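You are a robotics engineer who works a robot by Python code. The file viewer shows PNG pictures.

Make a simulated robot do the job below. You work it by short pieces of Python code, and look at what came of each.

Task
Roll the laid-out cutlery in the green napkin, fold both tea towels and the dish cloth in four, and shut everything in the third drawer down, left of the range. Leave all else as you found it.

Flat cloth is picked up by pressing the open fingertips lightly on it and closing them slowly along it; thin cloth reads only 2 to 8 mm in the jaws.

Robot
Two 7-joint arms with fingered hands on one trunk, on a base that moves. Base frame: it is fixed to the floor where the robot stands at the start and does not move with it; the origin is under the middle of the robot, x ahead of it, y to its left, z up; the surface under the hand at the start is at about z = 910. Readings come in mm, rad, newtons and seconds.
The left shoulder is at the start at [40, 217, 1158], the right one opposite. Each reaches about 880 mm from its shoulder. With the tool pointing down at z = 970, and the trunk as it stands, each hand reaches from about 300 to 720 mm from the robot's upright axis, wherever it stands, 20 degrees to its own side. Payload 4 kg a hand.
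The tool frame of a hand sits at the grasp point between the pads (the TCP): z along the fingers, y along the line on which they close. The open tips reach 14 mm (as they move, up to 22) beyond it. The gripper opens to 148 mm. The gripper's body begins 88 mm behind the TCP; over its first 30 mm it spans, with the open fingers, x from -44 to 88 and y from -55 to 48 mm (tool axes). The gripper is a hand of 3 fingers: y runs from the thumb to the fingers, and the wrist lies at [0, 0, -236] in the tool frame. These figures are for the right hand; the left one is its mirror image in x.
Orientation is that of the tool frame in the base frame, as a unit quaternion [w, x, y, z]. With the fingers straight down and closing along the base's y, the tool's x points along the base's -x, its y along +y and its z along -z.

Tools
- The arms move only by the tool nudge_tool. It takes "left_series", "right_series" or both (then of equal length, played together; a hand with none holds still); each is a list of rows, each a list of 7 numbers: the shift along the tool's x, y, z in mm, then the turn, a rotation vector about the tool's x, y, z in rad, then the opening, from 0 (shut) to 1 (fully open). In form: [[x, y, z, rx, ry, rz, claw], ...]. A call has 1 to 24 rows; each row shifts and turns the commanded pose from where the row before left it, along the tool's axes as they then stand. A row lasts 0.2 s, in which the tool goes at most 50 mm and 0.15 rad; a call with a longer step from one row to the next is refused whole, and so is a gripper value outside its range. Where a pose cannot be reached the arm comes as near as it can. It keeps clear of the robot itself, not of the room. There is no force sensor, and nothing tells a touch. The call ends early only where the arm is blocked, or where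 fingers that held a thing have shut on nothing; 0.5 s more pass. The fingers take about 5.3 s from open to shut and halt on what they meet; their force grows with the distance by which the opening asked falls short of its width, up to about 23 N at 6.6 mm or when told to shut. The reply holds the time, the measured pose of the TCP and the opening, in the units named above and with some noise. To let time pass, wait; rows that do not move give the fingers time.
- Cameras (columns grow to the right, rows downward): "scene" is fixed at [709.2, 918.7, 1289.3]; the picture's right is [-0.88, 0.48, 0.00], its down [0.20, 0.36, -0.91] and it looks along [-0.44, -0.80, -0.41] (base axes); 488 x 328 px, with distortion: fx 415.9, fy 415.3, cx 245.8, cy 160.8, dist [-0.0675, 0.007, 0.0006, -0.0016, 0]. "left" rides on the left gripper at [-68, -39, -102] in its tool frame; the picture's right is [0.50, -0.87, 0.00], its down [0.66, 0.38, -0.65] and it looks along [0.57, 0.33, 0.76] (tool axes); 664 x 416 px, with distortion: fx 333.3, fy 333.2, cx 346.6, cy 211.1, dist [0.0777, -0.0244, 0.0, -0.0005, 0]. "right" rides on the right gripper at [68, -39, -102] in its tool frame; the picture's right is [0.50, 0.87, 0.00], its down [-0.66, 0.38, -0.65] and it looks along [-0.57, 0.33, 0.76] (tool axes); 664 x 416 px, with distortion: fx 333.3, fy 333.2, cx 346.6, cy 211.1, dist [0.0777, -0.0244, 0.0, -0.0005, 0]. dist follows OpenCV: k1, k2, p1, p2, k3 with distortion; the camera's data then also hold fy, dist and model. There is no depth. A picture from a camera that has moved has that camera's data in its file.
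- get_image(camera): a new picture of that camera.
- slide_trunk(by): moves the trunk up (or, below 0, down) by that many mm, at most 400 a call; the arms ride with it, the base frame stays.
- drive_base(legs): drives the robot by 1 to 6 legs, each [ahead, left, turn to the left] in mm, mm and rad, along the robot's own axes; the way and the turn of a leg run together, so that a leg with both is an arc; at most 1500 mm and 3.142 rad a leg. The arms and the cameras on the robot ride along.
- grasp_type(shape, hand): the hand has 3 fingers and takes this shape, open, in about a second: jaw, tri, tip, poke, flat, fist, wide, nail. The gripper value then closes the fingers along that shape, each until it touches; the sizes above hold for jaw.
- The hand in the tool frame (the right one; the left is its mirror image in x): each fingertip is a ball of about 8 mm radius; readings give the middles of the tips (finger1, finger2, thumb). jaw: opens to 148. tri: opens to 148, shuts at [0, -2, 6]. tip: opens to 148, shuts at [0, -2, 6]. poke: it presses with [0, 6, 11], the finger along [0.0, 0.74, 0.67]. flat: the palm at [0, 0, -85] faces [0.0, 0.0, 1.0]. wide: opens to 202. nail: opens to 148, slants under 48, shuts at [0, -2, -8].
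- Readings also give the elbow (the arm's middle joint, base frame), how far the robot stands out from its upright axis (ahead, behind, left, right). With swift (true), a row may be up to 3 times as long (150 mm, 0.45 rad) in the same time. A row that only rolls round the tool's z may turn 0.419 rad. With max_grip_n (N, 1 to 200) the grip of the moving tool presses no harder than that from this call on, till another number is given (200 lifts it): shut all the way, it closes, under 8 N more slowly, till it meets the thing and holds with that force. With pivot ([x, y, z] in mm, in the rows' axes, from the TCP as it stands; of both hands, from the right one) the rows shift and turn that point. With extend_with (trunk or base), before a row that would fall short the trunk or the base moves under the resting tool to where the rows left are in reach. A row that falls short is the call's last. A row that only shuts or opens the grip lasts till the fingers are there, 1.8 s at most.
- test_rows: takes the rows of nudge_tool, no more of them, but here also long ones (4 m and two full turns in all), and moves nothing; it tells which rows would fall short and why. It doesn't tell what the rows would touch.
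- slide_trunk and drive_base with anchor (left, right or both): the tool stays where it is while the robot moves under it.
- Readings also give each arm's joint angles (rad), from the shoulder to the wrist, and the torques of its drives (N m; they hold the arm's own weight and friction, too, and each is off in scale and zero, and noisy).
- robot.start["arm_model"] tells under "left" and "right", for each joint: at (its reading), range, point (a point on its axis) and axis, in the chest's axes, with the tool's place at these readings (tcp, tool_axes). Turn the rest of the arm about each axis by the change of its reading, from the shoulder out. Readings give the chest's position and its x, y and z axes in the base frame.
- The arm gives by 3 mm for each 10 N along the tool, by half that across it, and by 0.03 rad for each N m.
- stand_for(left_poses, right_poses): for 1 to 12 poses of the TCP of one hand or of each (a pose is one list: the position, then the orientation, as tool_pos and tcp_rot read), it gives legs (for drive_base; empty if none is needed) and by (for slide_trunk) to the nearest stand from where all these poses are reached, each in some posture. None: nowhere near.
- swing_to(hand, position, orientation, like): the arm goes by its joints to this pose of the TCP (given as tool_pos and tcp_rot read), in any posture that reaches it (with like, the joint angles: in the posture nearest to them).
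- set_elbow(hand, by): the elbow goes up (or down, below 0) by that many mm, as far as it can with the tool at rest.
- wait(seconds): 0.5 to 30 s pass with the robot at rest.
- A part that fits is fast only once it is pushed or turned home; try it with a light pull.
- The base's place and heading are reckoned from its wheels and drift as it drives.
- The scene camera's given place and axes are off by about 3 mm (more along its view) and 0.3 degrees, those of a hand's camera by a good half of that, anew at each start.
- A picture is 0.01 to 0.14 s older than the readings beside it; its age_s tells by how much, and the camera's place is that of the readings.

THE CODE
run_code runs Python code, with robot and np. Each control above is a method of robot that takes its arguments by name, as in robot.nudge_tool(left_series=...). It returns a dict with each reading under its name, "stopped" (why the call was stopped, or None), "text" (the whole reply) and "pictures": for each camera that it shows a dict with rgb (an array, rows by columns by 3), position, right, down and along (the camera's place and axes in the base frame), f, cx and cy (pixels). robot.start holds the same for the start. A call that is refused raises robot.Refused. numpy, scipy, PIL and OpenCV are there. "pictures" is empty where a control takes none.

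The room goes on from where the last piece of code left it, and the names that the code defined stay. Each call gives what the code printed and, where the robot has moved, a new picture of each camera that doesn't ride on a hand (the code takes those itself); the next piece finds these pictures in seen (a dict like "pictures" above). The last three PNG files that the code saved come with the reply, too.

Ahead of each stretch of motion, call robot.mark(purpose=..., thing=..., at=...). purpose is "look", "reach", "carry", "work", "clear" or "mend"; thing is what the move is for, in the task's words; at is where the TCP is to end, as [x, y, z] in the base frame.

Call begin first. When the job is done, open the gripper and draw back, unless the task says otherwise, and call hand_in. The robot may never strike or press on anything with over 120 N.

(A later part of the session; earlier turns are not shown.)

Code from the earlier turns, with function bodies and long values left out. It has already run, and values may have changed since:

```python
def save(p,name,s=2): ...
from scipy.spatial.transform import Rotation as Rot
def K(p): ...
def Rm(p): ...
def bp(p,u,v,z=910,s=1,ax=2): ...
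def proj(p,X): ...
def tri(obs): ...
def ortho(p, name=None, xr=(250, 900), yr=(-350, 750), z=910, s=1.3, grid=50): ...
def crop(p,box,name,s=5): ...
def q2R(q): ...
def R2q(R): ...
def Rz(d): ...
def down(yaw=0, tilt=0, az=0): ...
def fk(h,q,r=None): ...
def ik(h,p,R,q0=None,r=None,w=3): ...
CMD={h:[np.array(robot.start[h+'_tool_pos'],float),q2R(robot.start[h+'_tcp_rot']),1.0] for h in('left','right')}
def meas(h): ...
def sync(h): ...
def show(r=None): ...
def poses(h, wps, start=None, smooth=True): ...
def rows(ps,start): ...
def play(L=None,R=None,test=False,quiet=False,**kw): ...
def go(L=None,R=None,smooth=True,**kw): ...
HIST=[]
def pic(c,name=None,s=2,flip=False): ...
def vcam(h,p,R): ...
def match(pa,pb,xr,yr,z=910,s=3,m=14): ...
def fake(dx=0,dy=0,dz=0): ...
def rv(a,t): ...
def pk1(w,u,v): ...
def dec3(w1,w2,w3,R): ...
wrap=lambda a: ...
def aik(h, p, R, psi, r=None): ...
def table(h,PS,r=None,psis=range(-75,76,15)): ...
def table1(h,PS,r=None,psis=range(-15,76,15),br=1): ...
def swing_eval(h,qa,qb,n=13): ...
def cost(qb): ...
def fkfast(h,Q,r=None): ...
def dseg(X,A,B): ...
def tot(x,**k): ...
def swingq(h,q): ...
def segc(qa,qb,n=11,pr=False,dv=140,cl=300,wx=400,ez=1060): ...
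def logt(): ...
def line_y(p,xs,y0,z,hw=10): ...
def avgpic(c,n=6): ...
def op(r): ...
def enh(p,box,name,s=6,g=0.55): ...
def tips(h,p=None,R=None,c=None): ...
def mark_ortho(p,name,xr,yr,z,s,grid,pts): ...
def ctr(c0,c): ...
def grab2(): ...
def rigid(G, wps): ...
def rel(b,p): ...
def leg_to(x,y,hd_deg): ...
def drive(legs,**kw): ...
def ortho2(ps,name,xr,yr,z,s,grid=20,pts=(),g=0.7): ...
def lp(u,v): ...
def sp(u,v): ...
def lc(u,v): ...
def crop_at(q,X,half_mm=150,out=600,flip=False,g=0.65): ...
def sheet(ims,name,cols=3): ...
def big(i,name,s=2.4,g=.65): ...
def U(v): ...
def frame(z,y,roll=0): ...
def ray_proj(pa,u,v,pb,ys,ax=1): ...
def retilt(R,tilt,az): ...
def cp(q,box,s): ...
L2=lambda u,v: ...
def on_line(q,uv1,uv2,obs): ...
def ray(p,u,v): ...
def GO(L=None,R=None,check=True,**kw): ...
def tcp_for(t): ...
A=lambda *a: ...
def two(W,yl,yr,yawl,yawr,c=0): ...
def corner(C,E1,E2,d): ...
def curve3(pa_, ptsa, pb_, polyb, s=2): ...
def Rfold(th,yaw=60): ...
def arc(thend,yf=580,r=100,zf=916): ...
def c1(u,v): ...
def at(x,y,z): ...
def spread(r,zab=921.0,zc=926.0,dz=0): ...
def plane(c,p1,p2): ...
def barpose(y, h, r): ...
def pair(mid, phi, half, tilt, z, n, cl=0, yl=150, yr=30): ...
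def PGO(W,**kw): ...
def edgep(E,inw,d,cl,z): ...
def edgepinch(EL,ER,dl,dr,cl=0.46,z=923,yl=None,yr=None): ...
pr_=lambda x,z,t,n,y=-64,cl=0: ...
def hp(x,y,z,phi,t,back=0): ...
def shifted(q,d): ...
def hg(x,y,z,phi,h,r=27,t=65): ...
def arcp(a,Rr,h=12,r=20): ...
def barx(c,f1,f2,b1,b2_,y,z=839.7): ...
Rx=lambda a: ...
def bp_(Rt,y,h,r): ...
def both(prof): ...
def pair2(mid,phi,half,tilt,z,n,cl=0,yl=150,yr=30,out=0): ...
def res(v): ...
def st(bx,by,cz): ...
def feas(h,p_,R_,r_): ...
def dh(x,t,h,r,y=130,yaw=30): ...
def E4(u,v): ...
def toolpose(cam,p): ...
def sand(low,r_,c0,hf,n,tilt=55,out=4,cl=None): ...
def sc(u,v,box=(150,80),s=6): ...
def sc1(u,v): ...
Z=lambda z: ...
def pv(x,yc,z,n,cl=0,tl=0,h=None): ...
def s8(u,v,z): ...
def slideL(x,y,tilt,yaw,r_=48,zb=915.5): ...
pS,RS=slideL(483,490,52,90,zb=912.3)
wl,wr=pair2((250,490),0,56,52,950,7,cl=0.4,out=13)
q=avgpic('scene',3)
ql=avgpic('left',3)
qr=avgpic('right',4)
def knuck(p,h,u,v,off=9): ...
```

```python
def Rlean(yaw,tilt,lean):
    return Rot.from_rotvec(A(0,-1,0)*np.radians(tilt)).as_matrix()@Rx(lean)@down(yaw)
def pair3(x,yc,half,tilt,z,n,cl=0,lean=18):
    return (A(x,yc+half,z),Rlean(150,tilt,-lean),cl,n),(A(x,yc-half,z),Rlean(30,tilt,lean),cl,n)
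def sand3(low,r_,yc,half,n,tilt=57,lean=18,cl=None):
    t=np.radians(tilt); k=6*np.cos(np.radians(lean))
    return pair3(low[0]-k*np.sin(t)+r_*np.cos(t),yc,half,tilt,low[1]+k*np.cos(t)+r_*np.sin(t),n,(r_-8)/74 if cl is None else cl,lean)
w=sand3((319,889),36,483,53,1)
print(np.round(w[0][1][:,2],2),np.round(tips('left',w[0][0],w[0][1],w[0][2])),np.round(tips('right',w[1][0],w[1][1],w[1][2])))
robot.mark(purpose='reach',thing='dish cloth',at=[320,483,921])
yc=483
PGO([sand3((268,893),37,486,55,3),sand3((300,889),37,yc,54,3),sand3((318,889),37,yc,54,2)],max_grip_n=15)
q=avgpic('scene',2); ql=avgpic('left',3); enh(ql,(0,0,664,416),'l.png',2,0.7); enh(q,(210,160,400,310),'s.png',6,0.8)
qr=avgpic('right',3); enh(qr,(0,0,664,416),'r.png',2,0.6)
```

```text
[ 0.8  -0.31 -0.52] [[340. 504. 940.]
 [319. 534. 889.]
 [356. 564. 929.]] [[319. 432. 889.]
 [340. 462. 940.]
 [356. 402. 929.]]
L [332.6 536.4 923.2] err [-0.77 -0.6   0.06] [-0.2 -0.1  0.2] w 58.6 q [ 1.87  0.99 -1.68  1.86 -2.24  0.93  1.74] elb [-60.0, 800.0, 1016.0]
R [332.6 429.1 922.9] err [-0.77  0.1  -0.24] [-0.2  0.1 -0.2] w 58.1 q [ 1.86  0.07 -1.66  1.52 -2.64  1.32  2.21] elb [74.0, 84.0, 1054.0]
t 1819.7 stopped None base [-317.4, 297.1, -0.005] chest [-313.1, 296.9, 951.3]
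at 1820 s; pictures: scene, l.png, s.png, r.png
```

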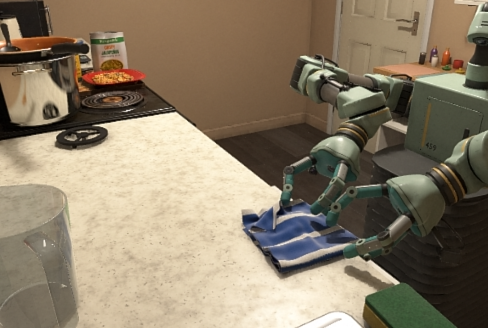

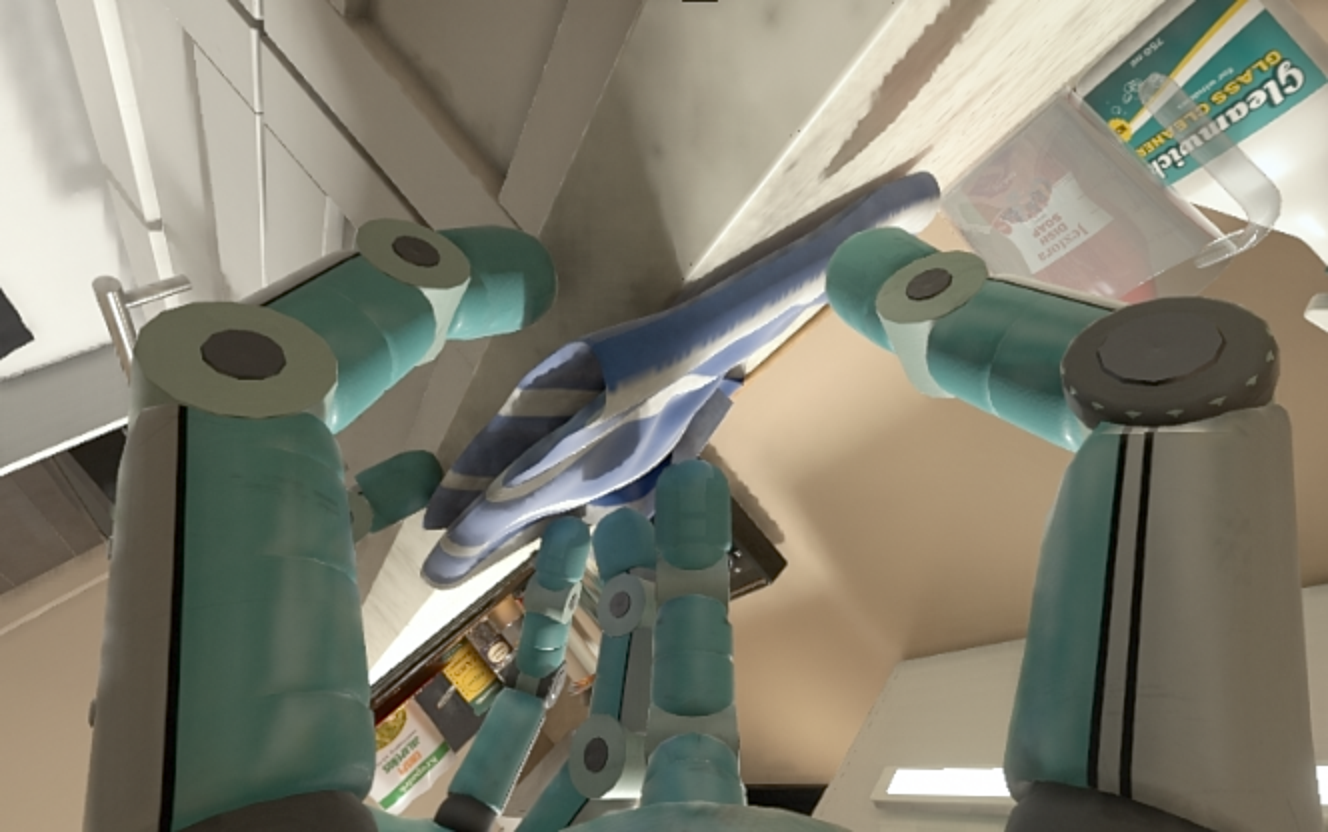

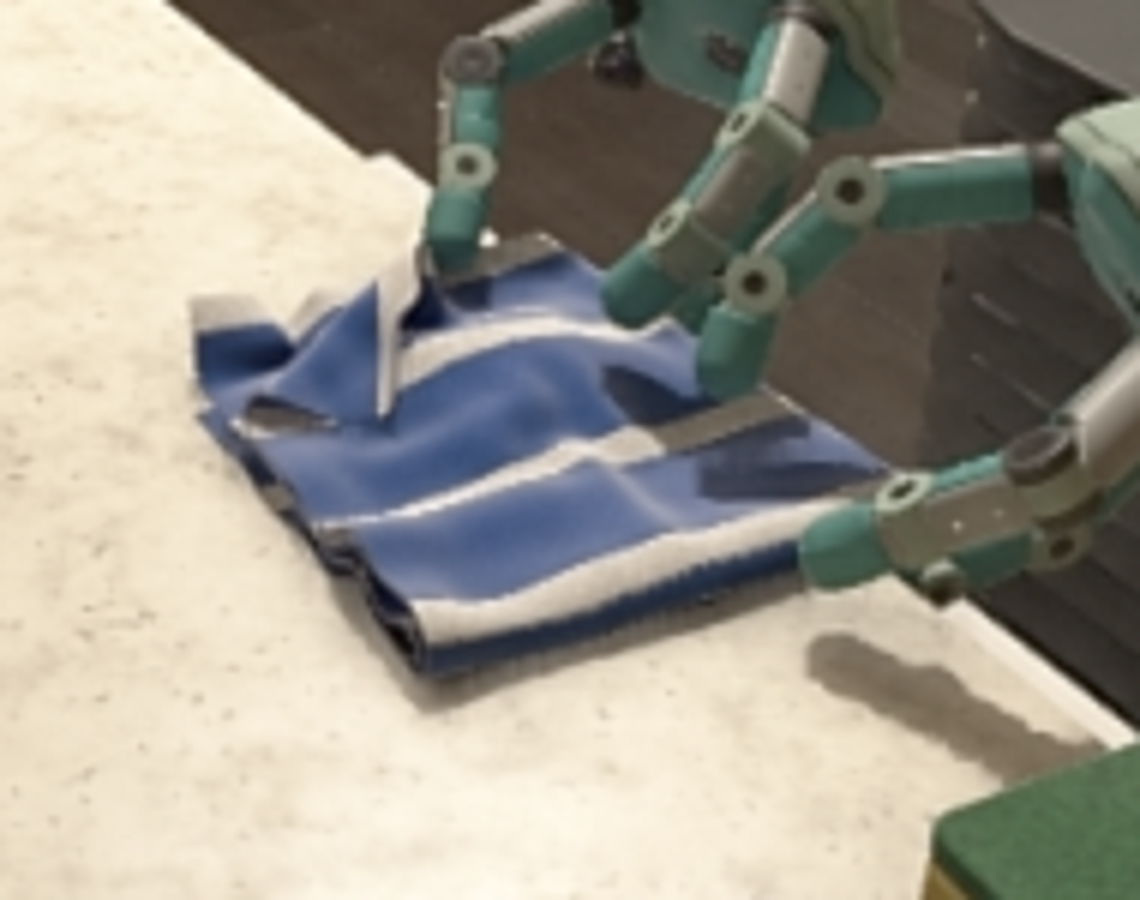

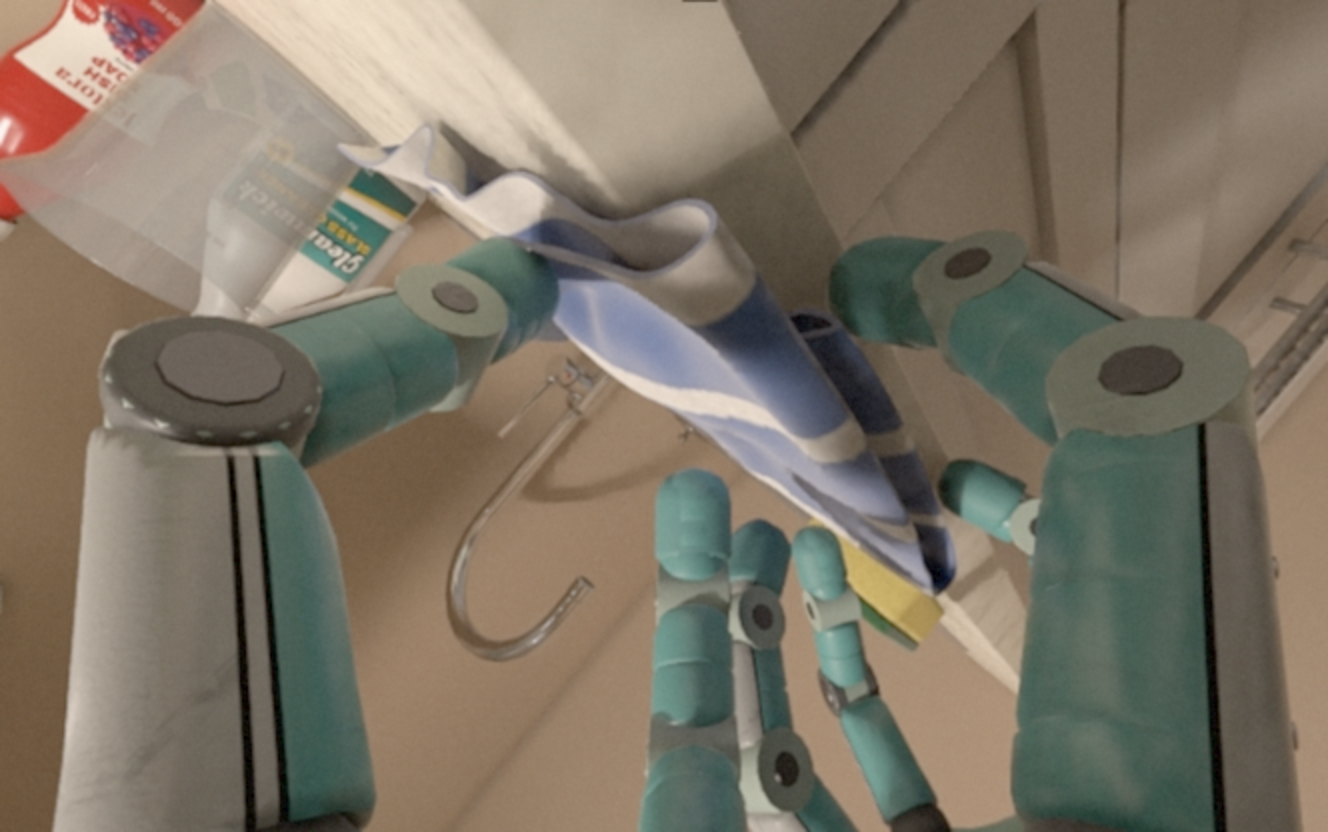

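```python
yc=491; hf=48
PGO([sand3((319,889),36,yc,hf+1,3),sand3((320,903),27,yc,hf,4),sand3((320,910),18,yc,hf,4,tilt=56),sand3((320.5,909.5),9,yc,hf,6,tilt=55,cl=0),(((None,None,0,3),(None,None,0,3)))],max_grip_n=16)
q=avgpic('scene',2); ql=avgpic('left',3); enh(ql,(0,0,664,416),'l.png',2,0.7); enh(q,(210,160,400,310),'s.png',6,0.8)
qr=avgpic('right',3); enh(qr,(0,0,664,416),'r.png',2,0.6)
```

```text
L [320.  538.9 920.6] err [-0.99 -0.1   0.45] [-0.  -0.4 -0.2] w 14.4 q [ 1.89  1.01 -1.67  1.89 -2.21  0.96  1.71] elb [-66.0, 805.0, 1016.0]
R [320.3 443.5 920.7] err [-0.69  0.5   0.55] [-0.  -0.2 -0.1] w 12.2 q [ 1.87  0.03 -1.66  1.51 -2.61  1.33  2.23] elb [72.0, 96.0, 1058.0]
t 1823.8 stopped None base [-317.4, 297.1, -0.005] chest [-313.5, 296.9, 950.5]
at 1824 s; pictures: scene, l.png, s.png, r.png
```

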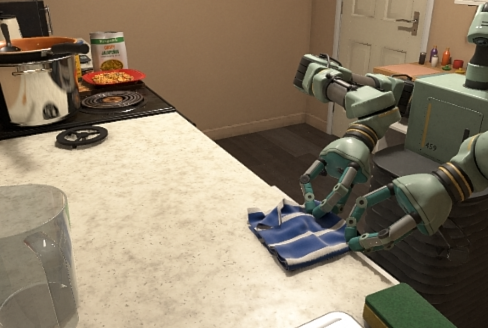

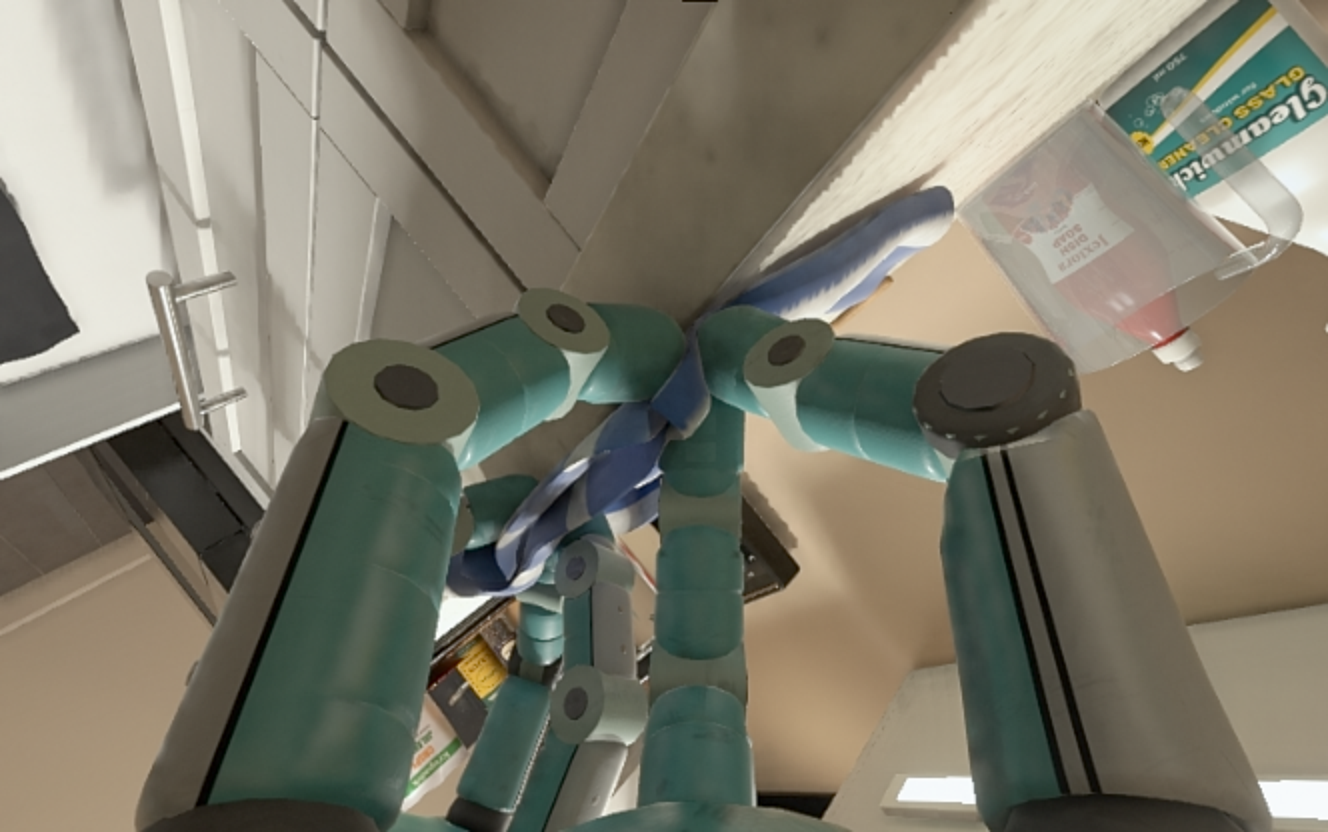

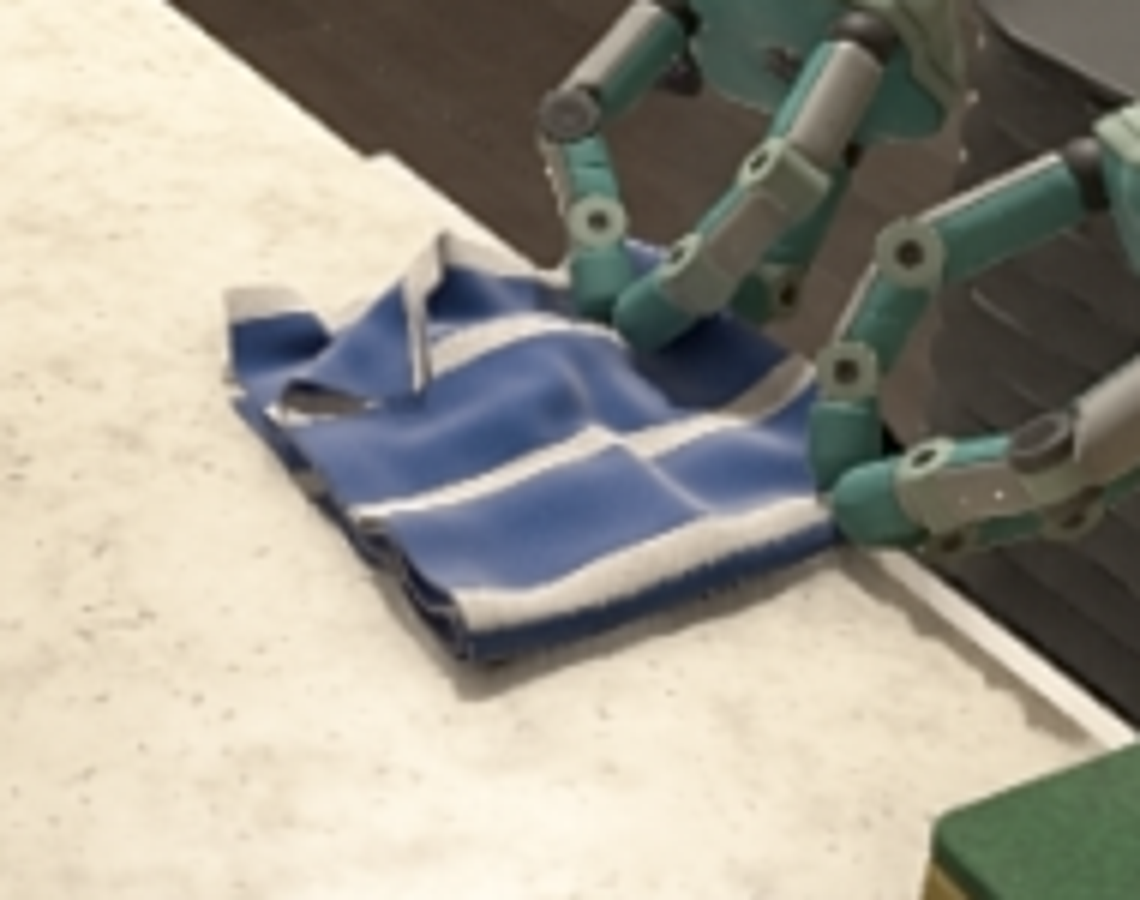

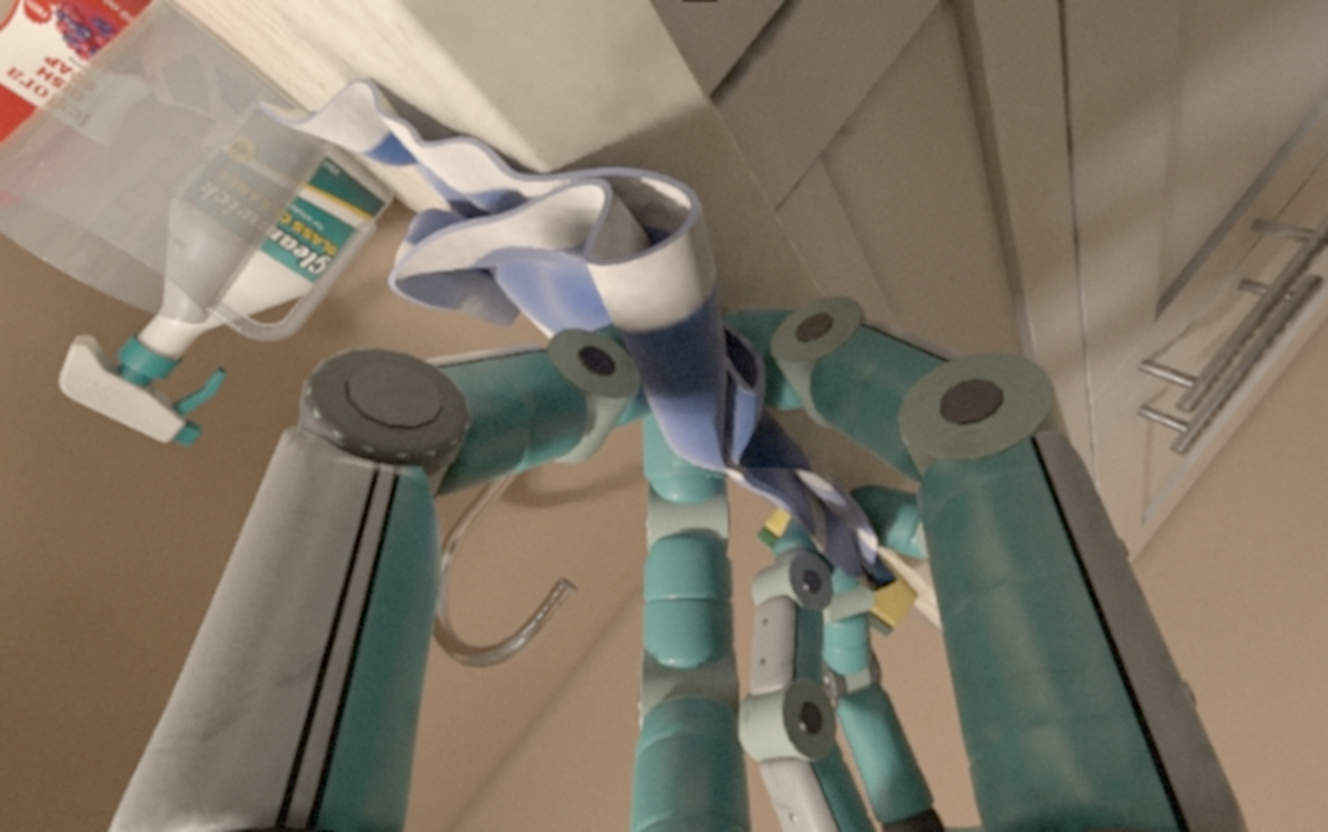

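```python
robot.mark(purpose='carry',thing='dish cloth',at=[235,470,1030])
PGO([pair3(311,yc,49,52,945,3),pair3(296,yc,51,40,1010,4,lean=16),pair3(278,yc-2,52,28,1045,3,lean=14),pair3(235,yc-15,52,22,1035,4,lean=13)],max_grip_n=16)
q=avgpic('scene',3); ql=avgpic('left',3); enh(ql,(0,0,664,416),'l.png',2,0.7); enh(q,(270,100,440,280),'s.png',6,0.7)
qr=avgpic('right',3); enh(qr,(0,0,664,416),'r.png',2,0.6)
```

```text
L [ 233.6  526.5 1035.3] err [-1.4 -1.5  0.3] [-0.3 -0.1  0.1] w 11.8 q [ 2.32  0.75 -1.78  1.48 -1.7   1.78  1.21] elb [-61.0, 738.0, 1143.0]
R [ 233.8  425.9 1034.5] err [-1.2  1.9 -0.5] [0.1 0.1 0.2] w 11.5 q [ 2.16 -0.08 -1.5   1.01 -1.9   1.82  1.59] elb [22.0, 137.0, 1153.0]
t 1827.1 stopped None base [-317.4, 297.1, -0.005] chest [-313.4, 296.8, 950.9]
at 1829 s; pictures: scene, l.png, s.png, r.png
```

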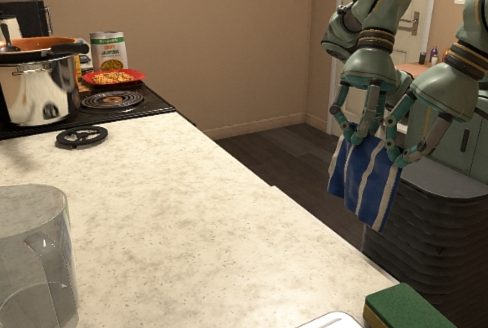

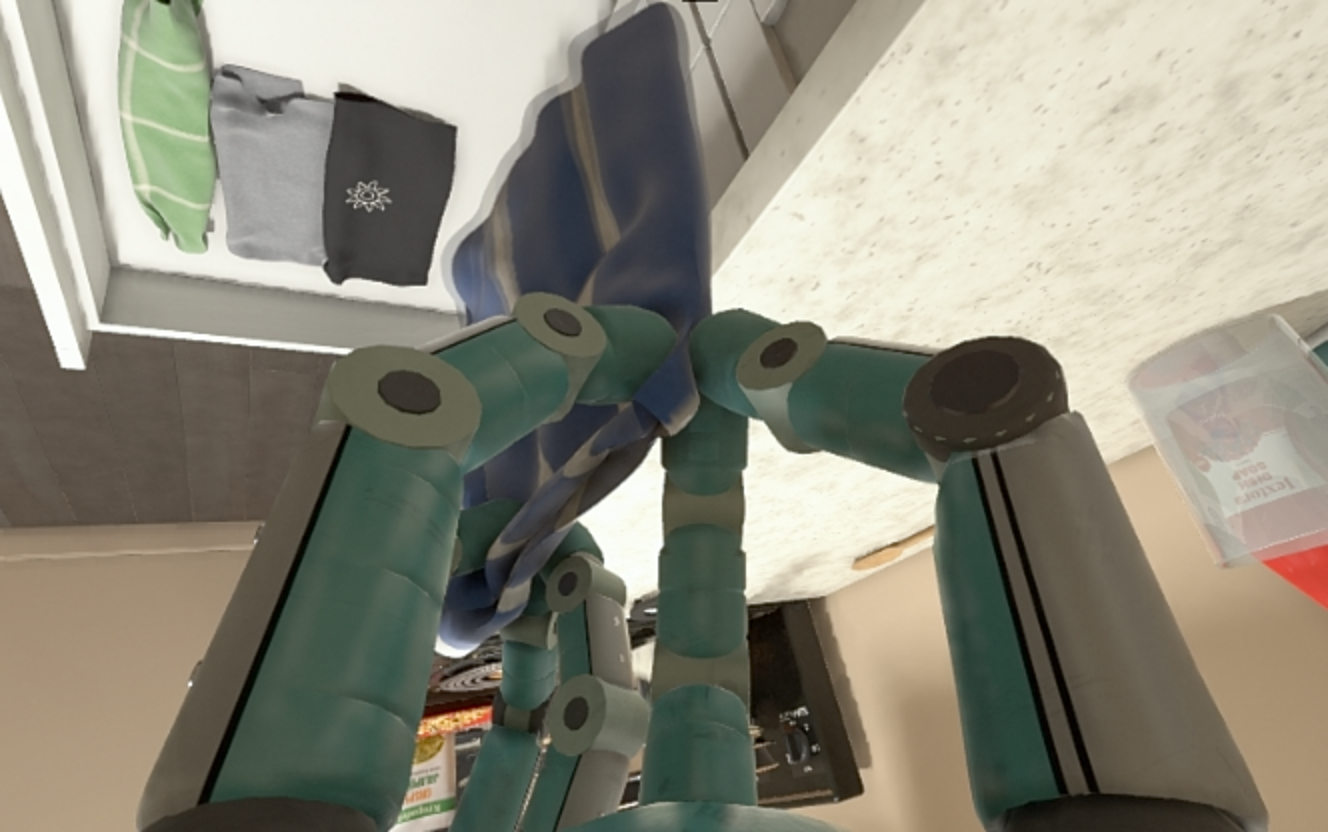

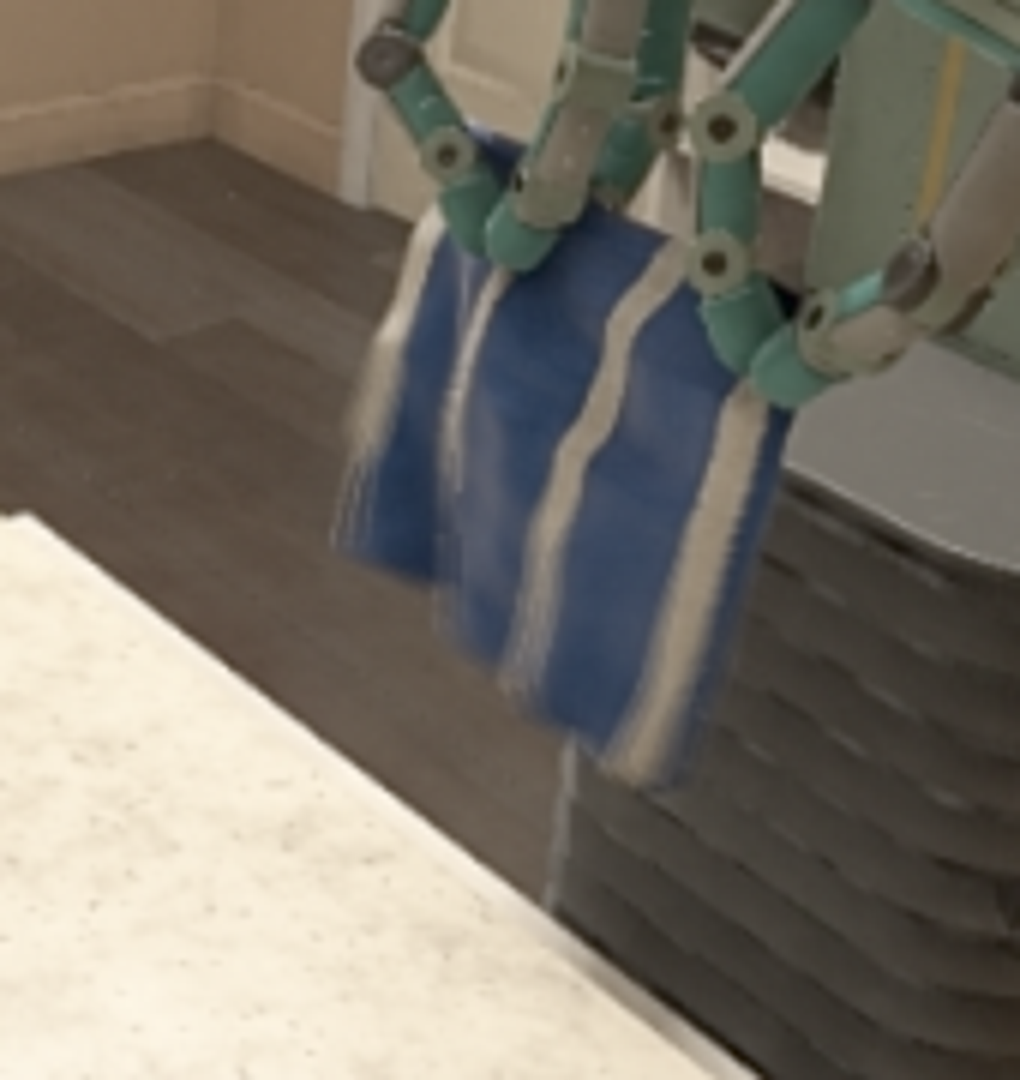

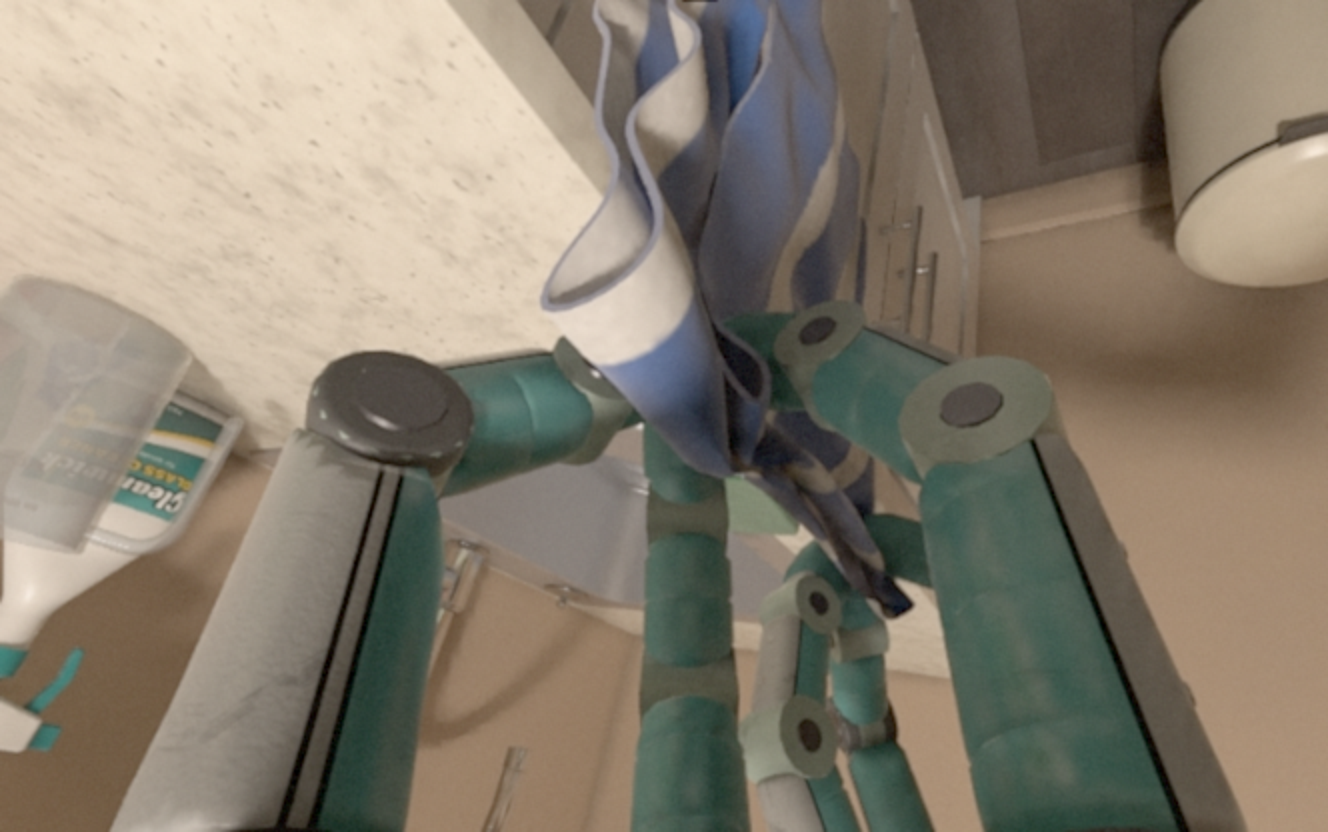

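```python
q=avgpic('scene',2); ql=avgpic('left',2); enh(q,(270,100,440,280),'s.png',6,0.7); enh(ql,(0,0,400,210),'l.png',3,0.7)
print('hem L',tri([(q,270+640/6,100+785/6,1),(ql,660,5,2)]))
print([np.round(bp(q,270+u/6,100+v/6,245,ax=0)).tolist() for u,v in [(335,545),(440,600),(520,690),(640,785)]])
print('black L near',np.round(bp(ql,338,92,490,2)),'black L far',np.round(bp(ql,456,126,487,2)),'grey L',np.round(bp(ql,302,80,486,2)),'front-right corner',np.round(bp(ql,112,266,484,2)))
```

```text
hem L (array([252.96, 530.72, 910.53]), [0.7, 0.7])
[[245.0, 391.0, 915.0], [245.0, 440.0, 920.0], [245.0, 476.0, 908.0], [245.0, 525.0, 904.0]]
black L near [210. 151. 490.] black L far [312. 150. 487.] grey L [182. 149. 486.] front-right corner [  27. -153.  484.]
at 1829 s; pictures: s.png, l.png
```

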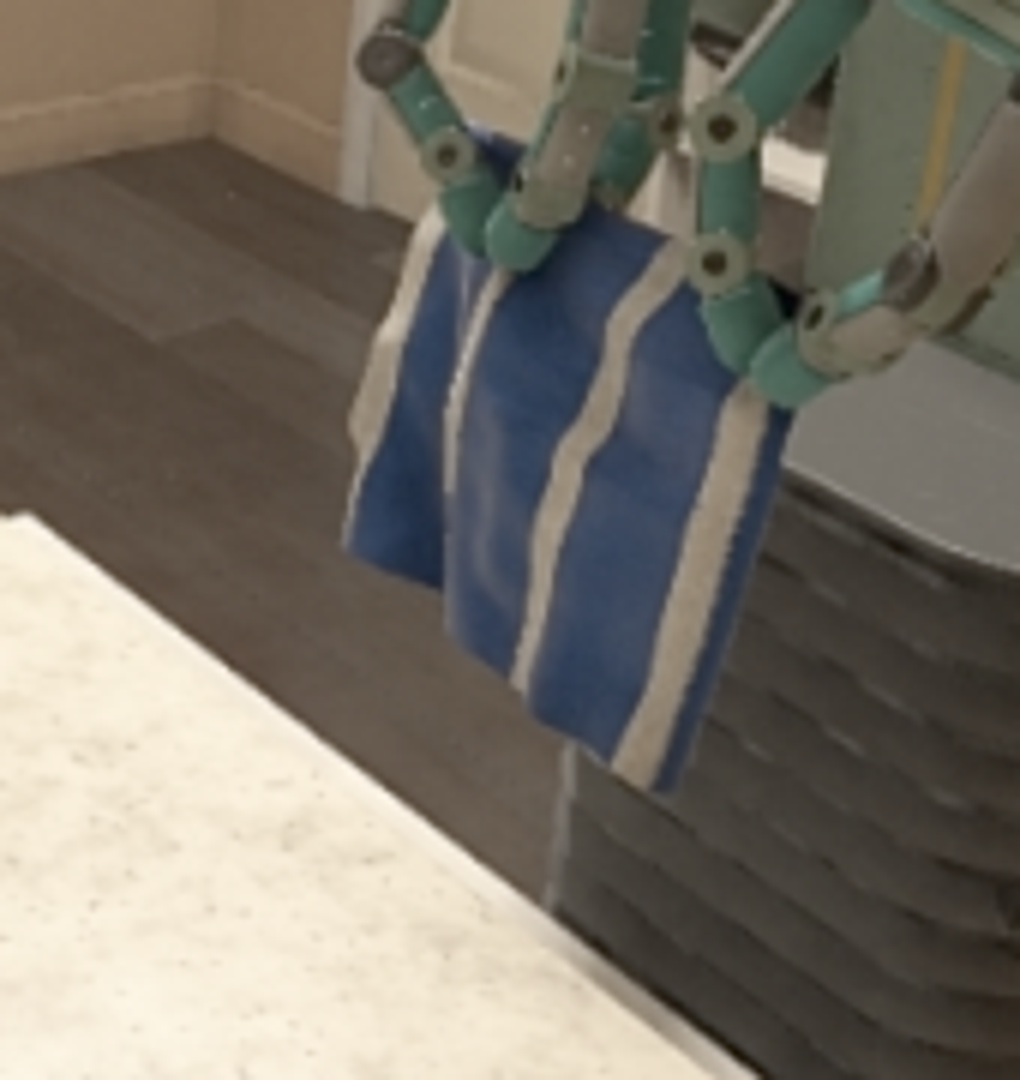

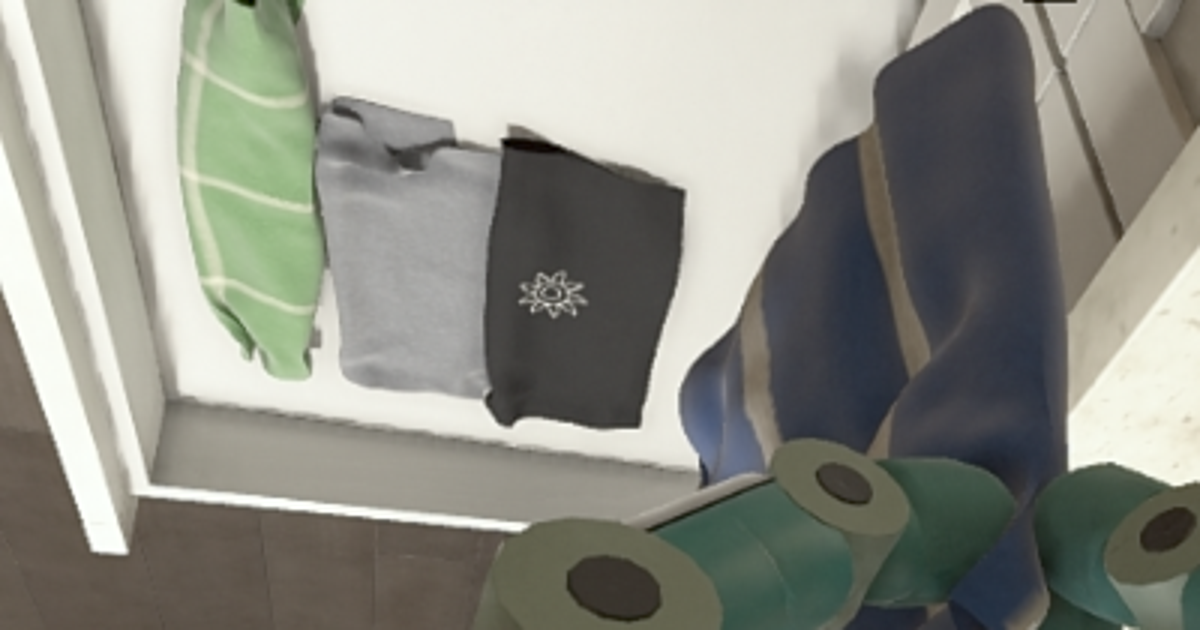

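```python
def pair4(x,yc,half,tilt,z,n,cl=0,ll=6,lr=18):
    return (A(x,yc+half,z),Rlean(150,tilt,-ll),cl,n),(A(x,yc-half,z),Rlean(30,tilt,lr),cl,n)
robot.mark(purpose='carry',thing='dish cloth',at=[165,258,505])
PGO([pair4(215,385,50,24,930,5,ll=11,lr=14),pair4(225,270,50,28,760,7,ll=8,lr=16),pair4(275,258,50,32,650,5),pair4(299,258,50,33,622,4)],max_grip_n=16)
ql=avgpic('left',2); enh(ql,(0,0,664,416),'l.png',2,0.7)
qr=avgpic('right',3); enh(qr,(0,0,664,416),'r.png',2,0.6)
```

```text
L [298.8 305.8 622.4] err [-0.2 -2.2  0.4] [ 0.1 -0.  -0.2] w 11.8 q [ 1.55  0.25 -1.97  1.6  -2.57  1.19  2.35] elb [84.0, 574.0, 933.0]
R [296.8 206.8 620.1] err [-2.2 -1.2 -1.9] [0.2 0.1 0.1] w 11.5 q [ 1.33  0.59 -1.66  1.7  -2.53  1.02  2.03] elb [32.0, -100.0, 872.0]
t 1833.6 stopped None base [-317.4, 297.1, -0.005] chest [-312.7, 294.7, 950.1]
at 1834 s; pictures: scene, l.png, r.png
```

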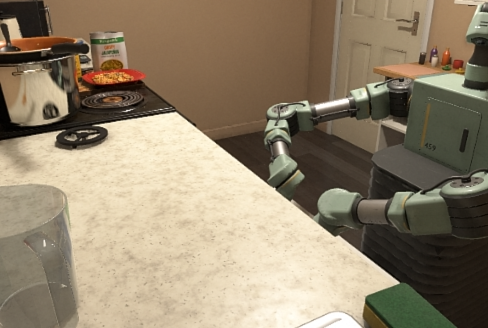

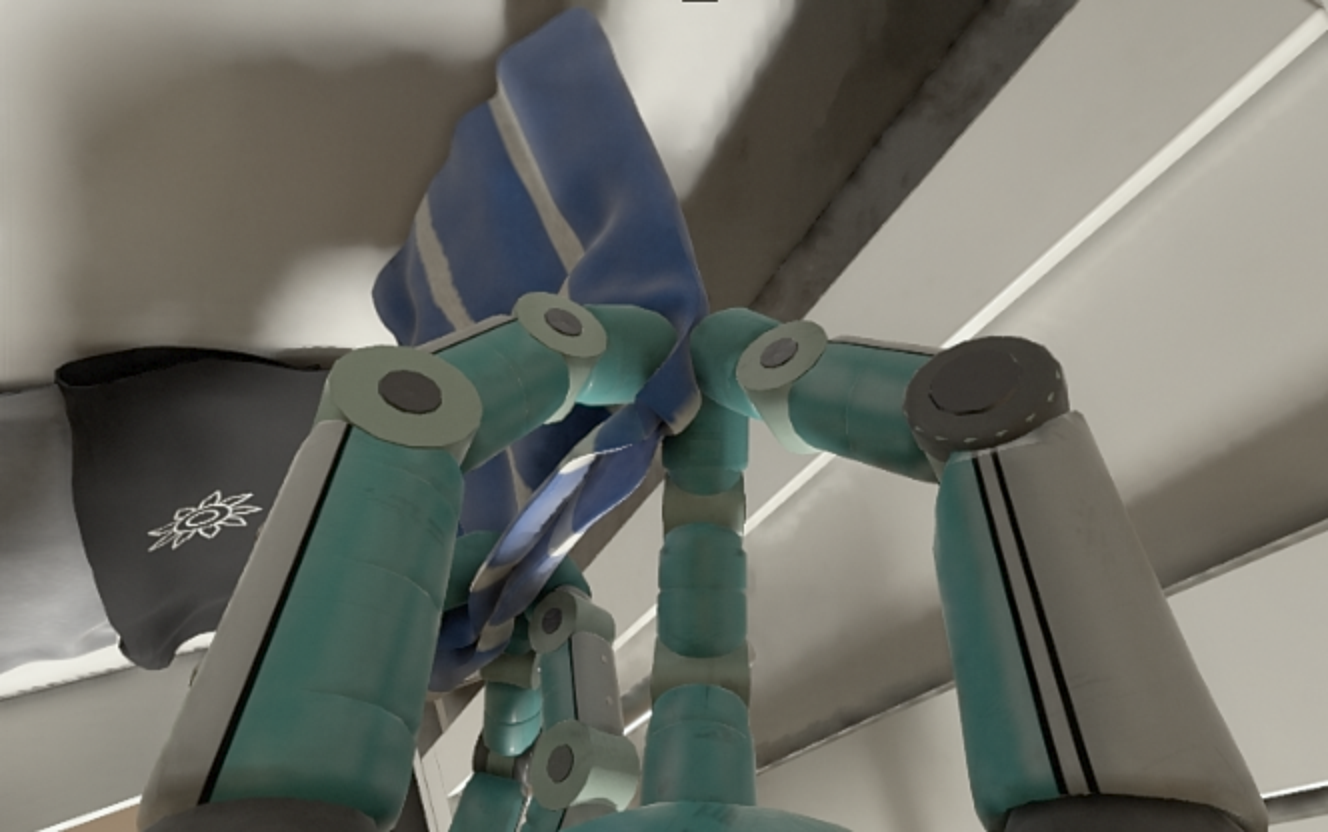

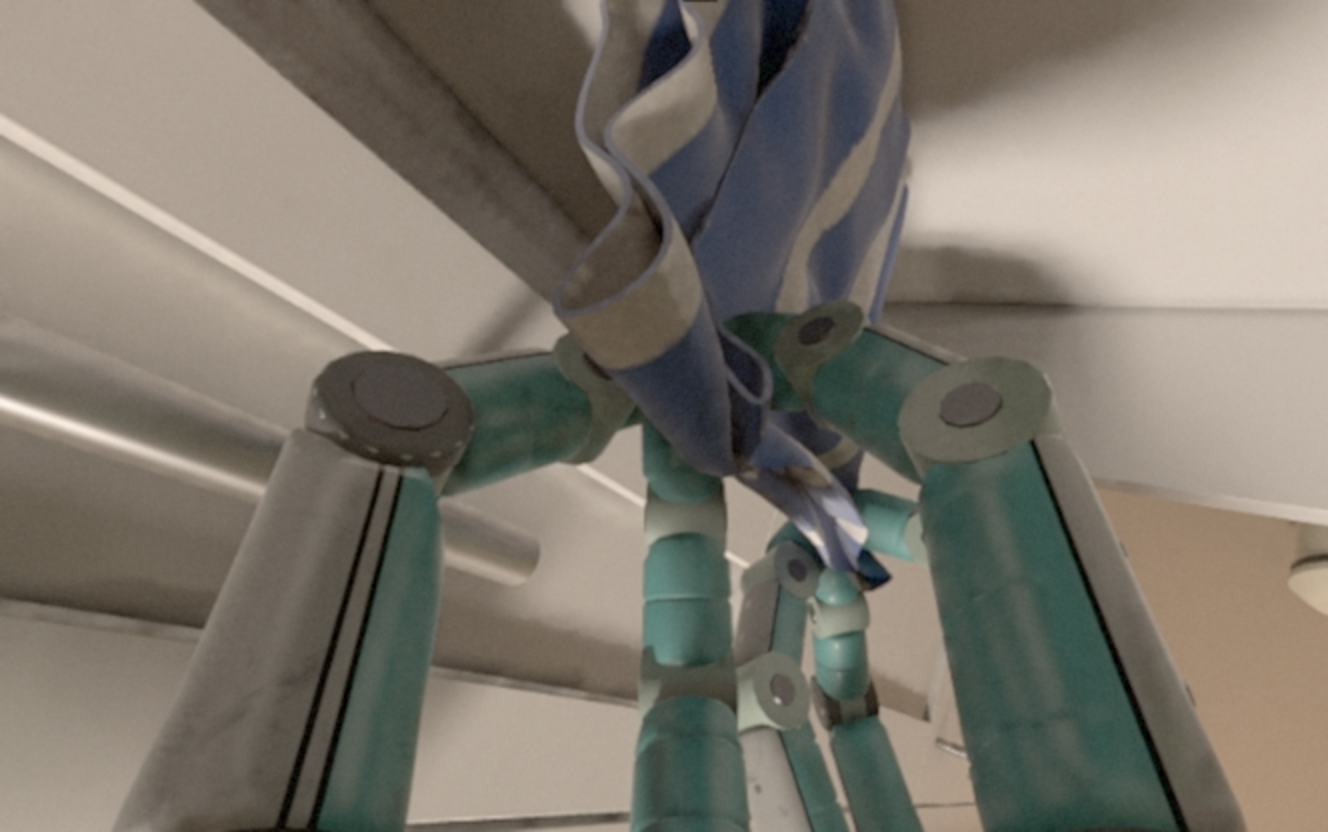

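```python
print('left wall',np.round(bp(qr,1100,305,484,2)),np.round(bp(qr,1200,497,558,2)))
PGO([pair4(294,258,50,32,605,2),pair4(266,258,50,30,592,3),pair4(224,258,50,26,574,4)],max_grip_n=16)
ql=avgpic('left',2); enh(ql,(0,0,664,416),'l.png',2,0.7)
qr=avgpic('right',3); enh(qr,(0,0,664,416),'r.png',2,0.6)
```

```text
left wall [253. 389. 484.] [212. 396. 558.]
L [222.9 306.4 573.8] err [-1.1 -1.6 -0.2] [-0.2 -0.2 -0.2] w 11.8 q [ 1.5   0.27 -2.02  1.76 -2.62  1.24  2.48] elb [81.0, 580.0, 912.0]
R [222.8 207.2 573.3] err [-1.2 -0.8 -0.7] [-0.1 -0.2 -0.1] w 11.5 q [ 1.25  0.63 -1.71  1.86 -2.62  1.09  2.14] elb [16.9, -114.0, 851.0]
t 1836.1 stopped None base [-317.4, 297.1, -0.005] chest [-313.1, 294.7, 950.9]
at 1836 s; pictures: scene, l.png, r.png
```

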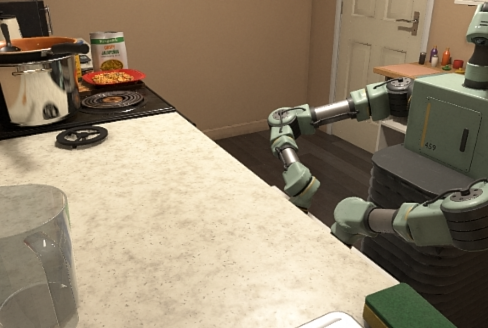

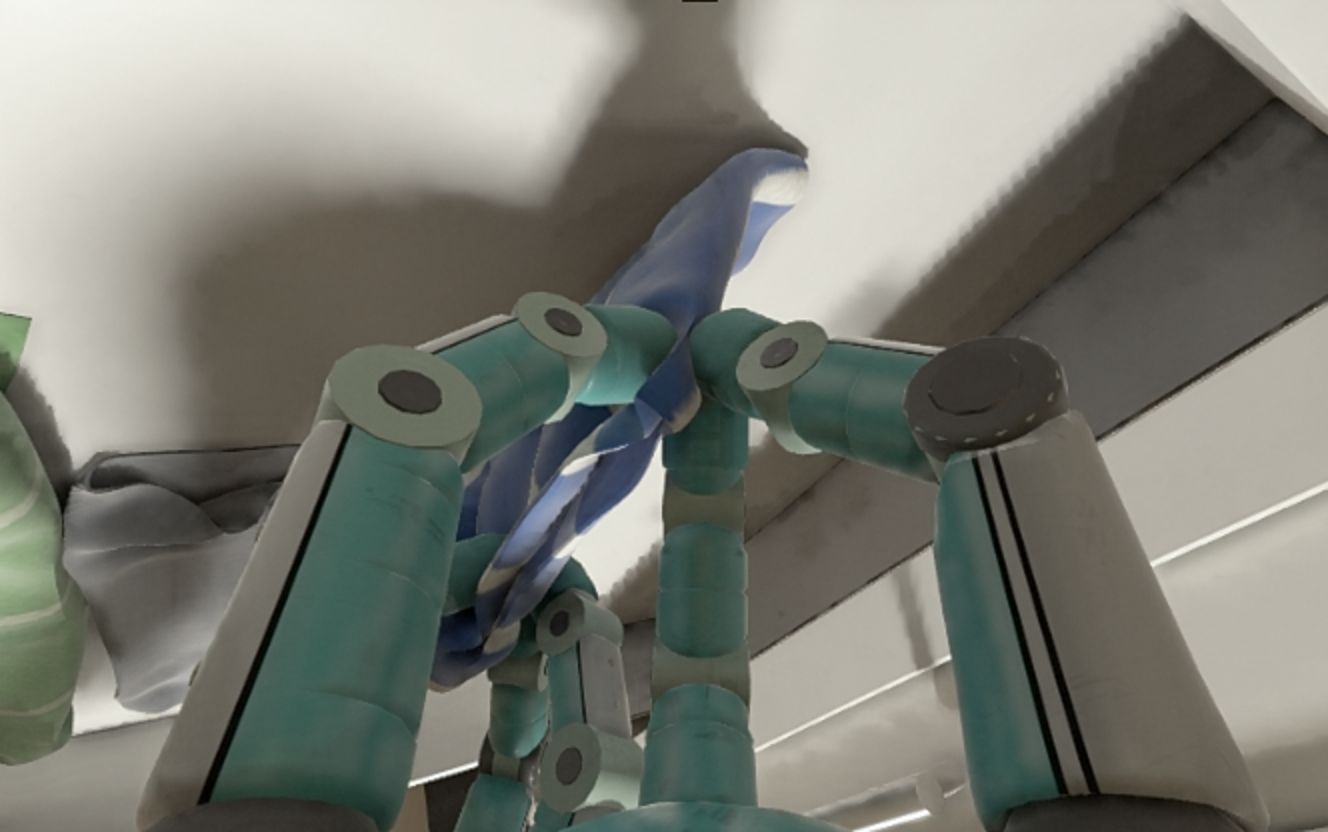

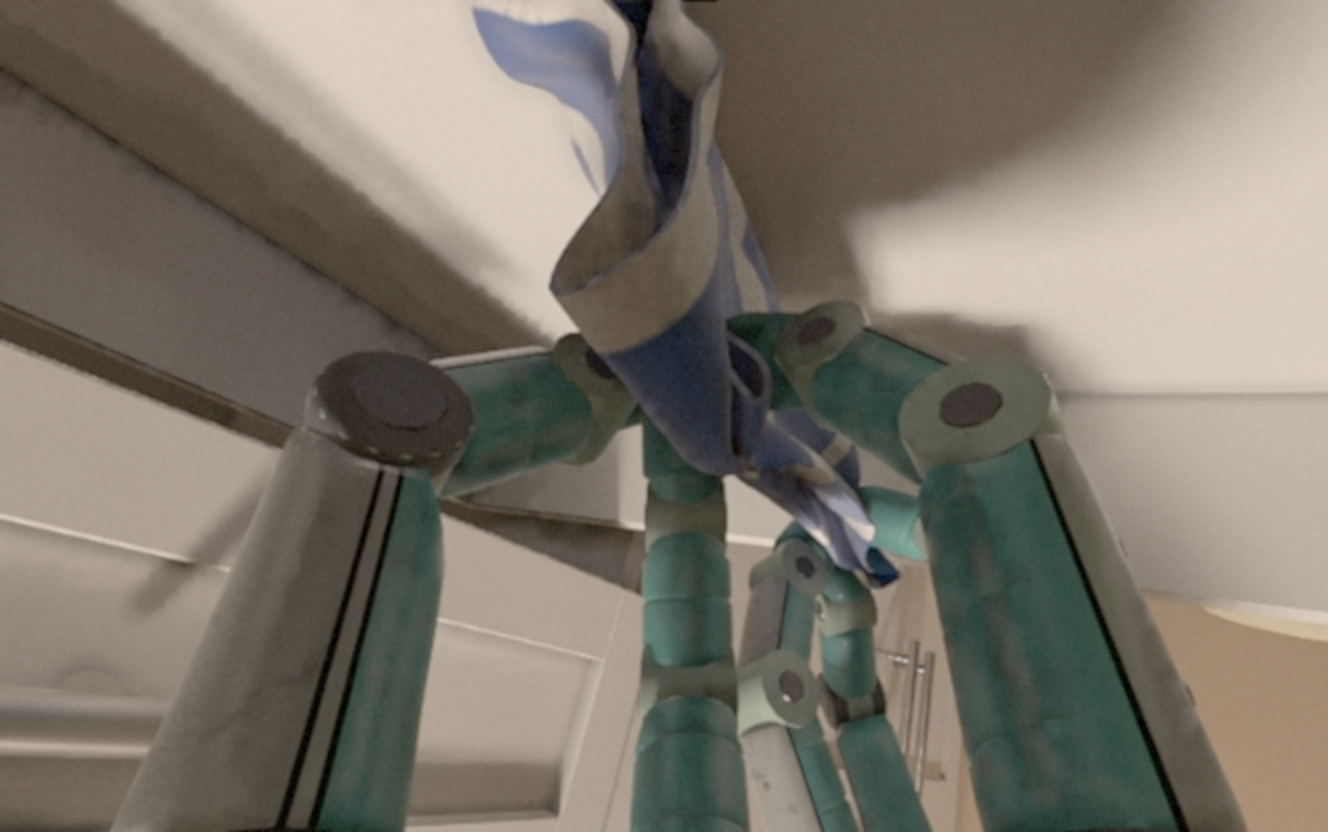

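```python
PGO([pair4(194,257,50,23,550,3),pair4(172,256,50,21,524,3),pair4(159,256,50,20,505,3)],max_grip_n=16)
ql=avgpic('left',2); enh(ql,(0,0,664,416),'l.png',2,0.7)
qr=avgpic('right',3); enh(qr,(0,0,664,416),'r.png',2,0.6)
```

```text
L [158.6 304.3 504.6] err [-0.4 -1.7 -0.4] [ 0.1 -0.2 -0.2] w 11.8 q [ 1.35  0.25 -2.05  1.79 -2.69  1.27  2.54] elb [73.0, 575.0, 860.0]
R [157.9 205.2 504. ] err [-1.1 -0.8 -1. ] [ 0.   0.2 -0.1] w 11.5 q [ 1.12  0.64 -1.75  1.89 -2.69  1.07  2.21] elb [-3.0, -118.0, 811.0]
t 1838.3 stopped None base [-317.4, 297.1, -0.005] chest [-313.2, 294.7, 950.7]
at 1838 s; pictures: scene, l.png, r.png
```

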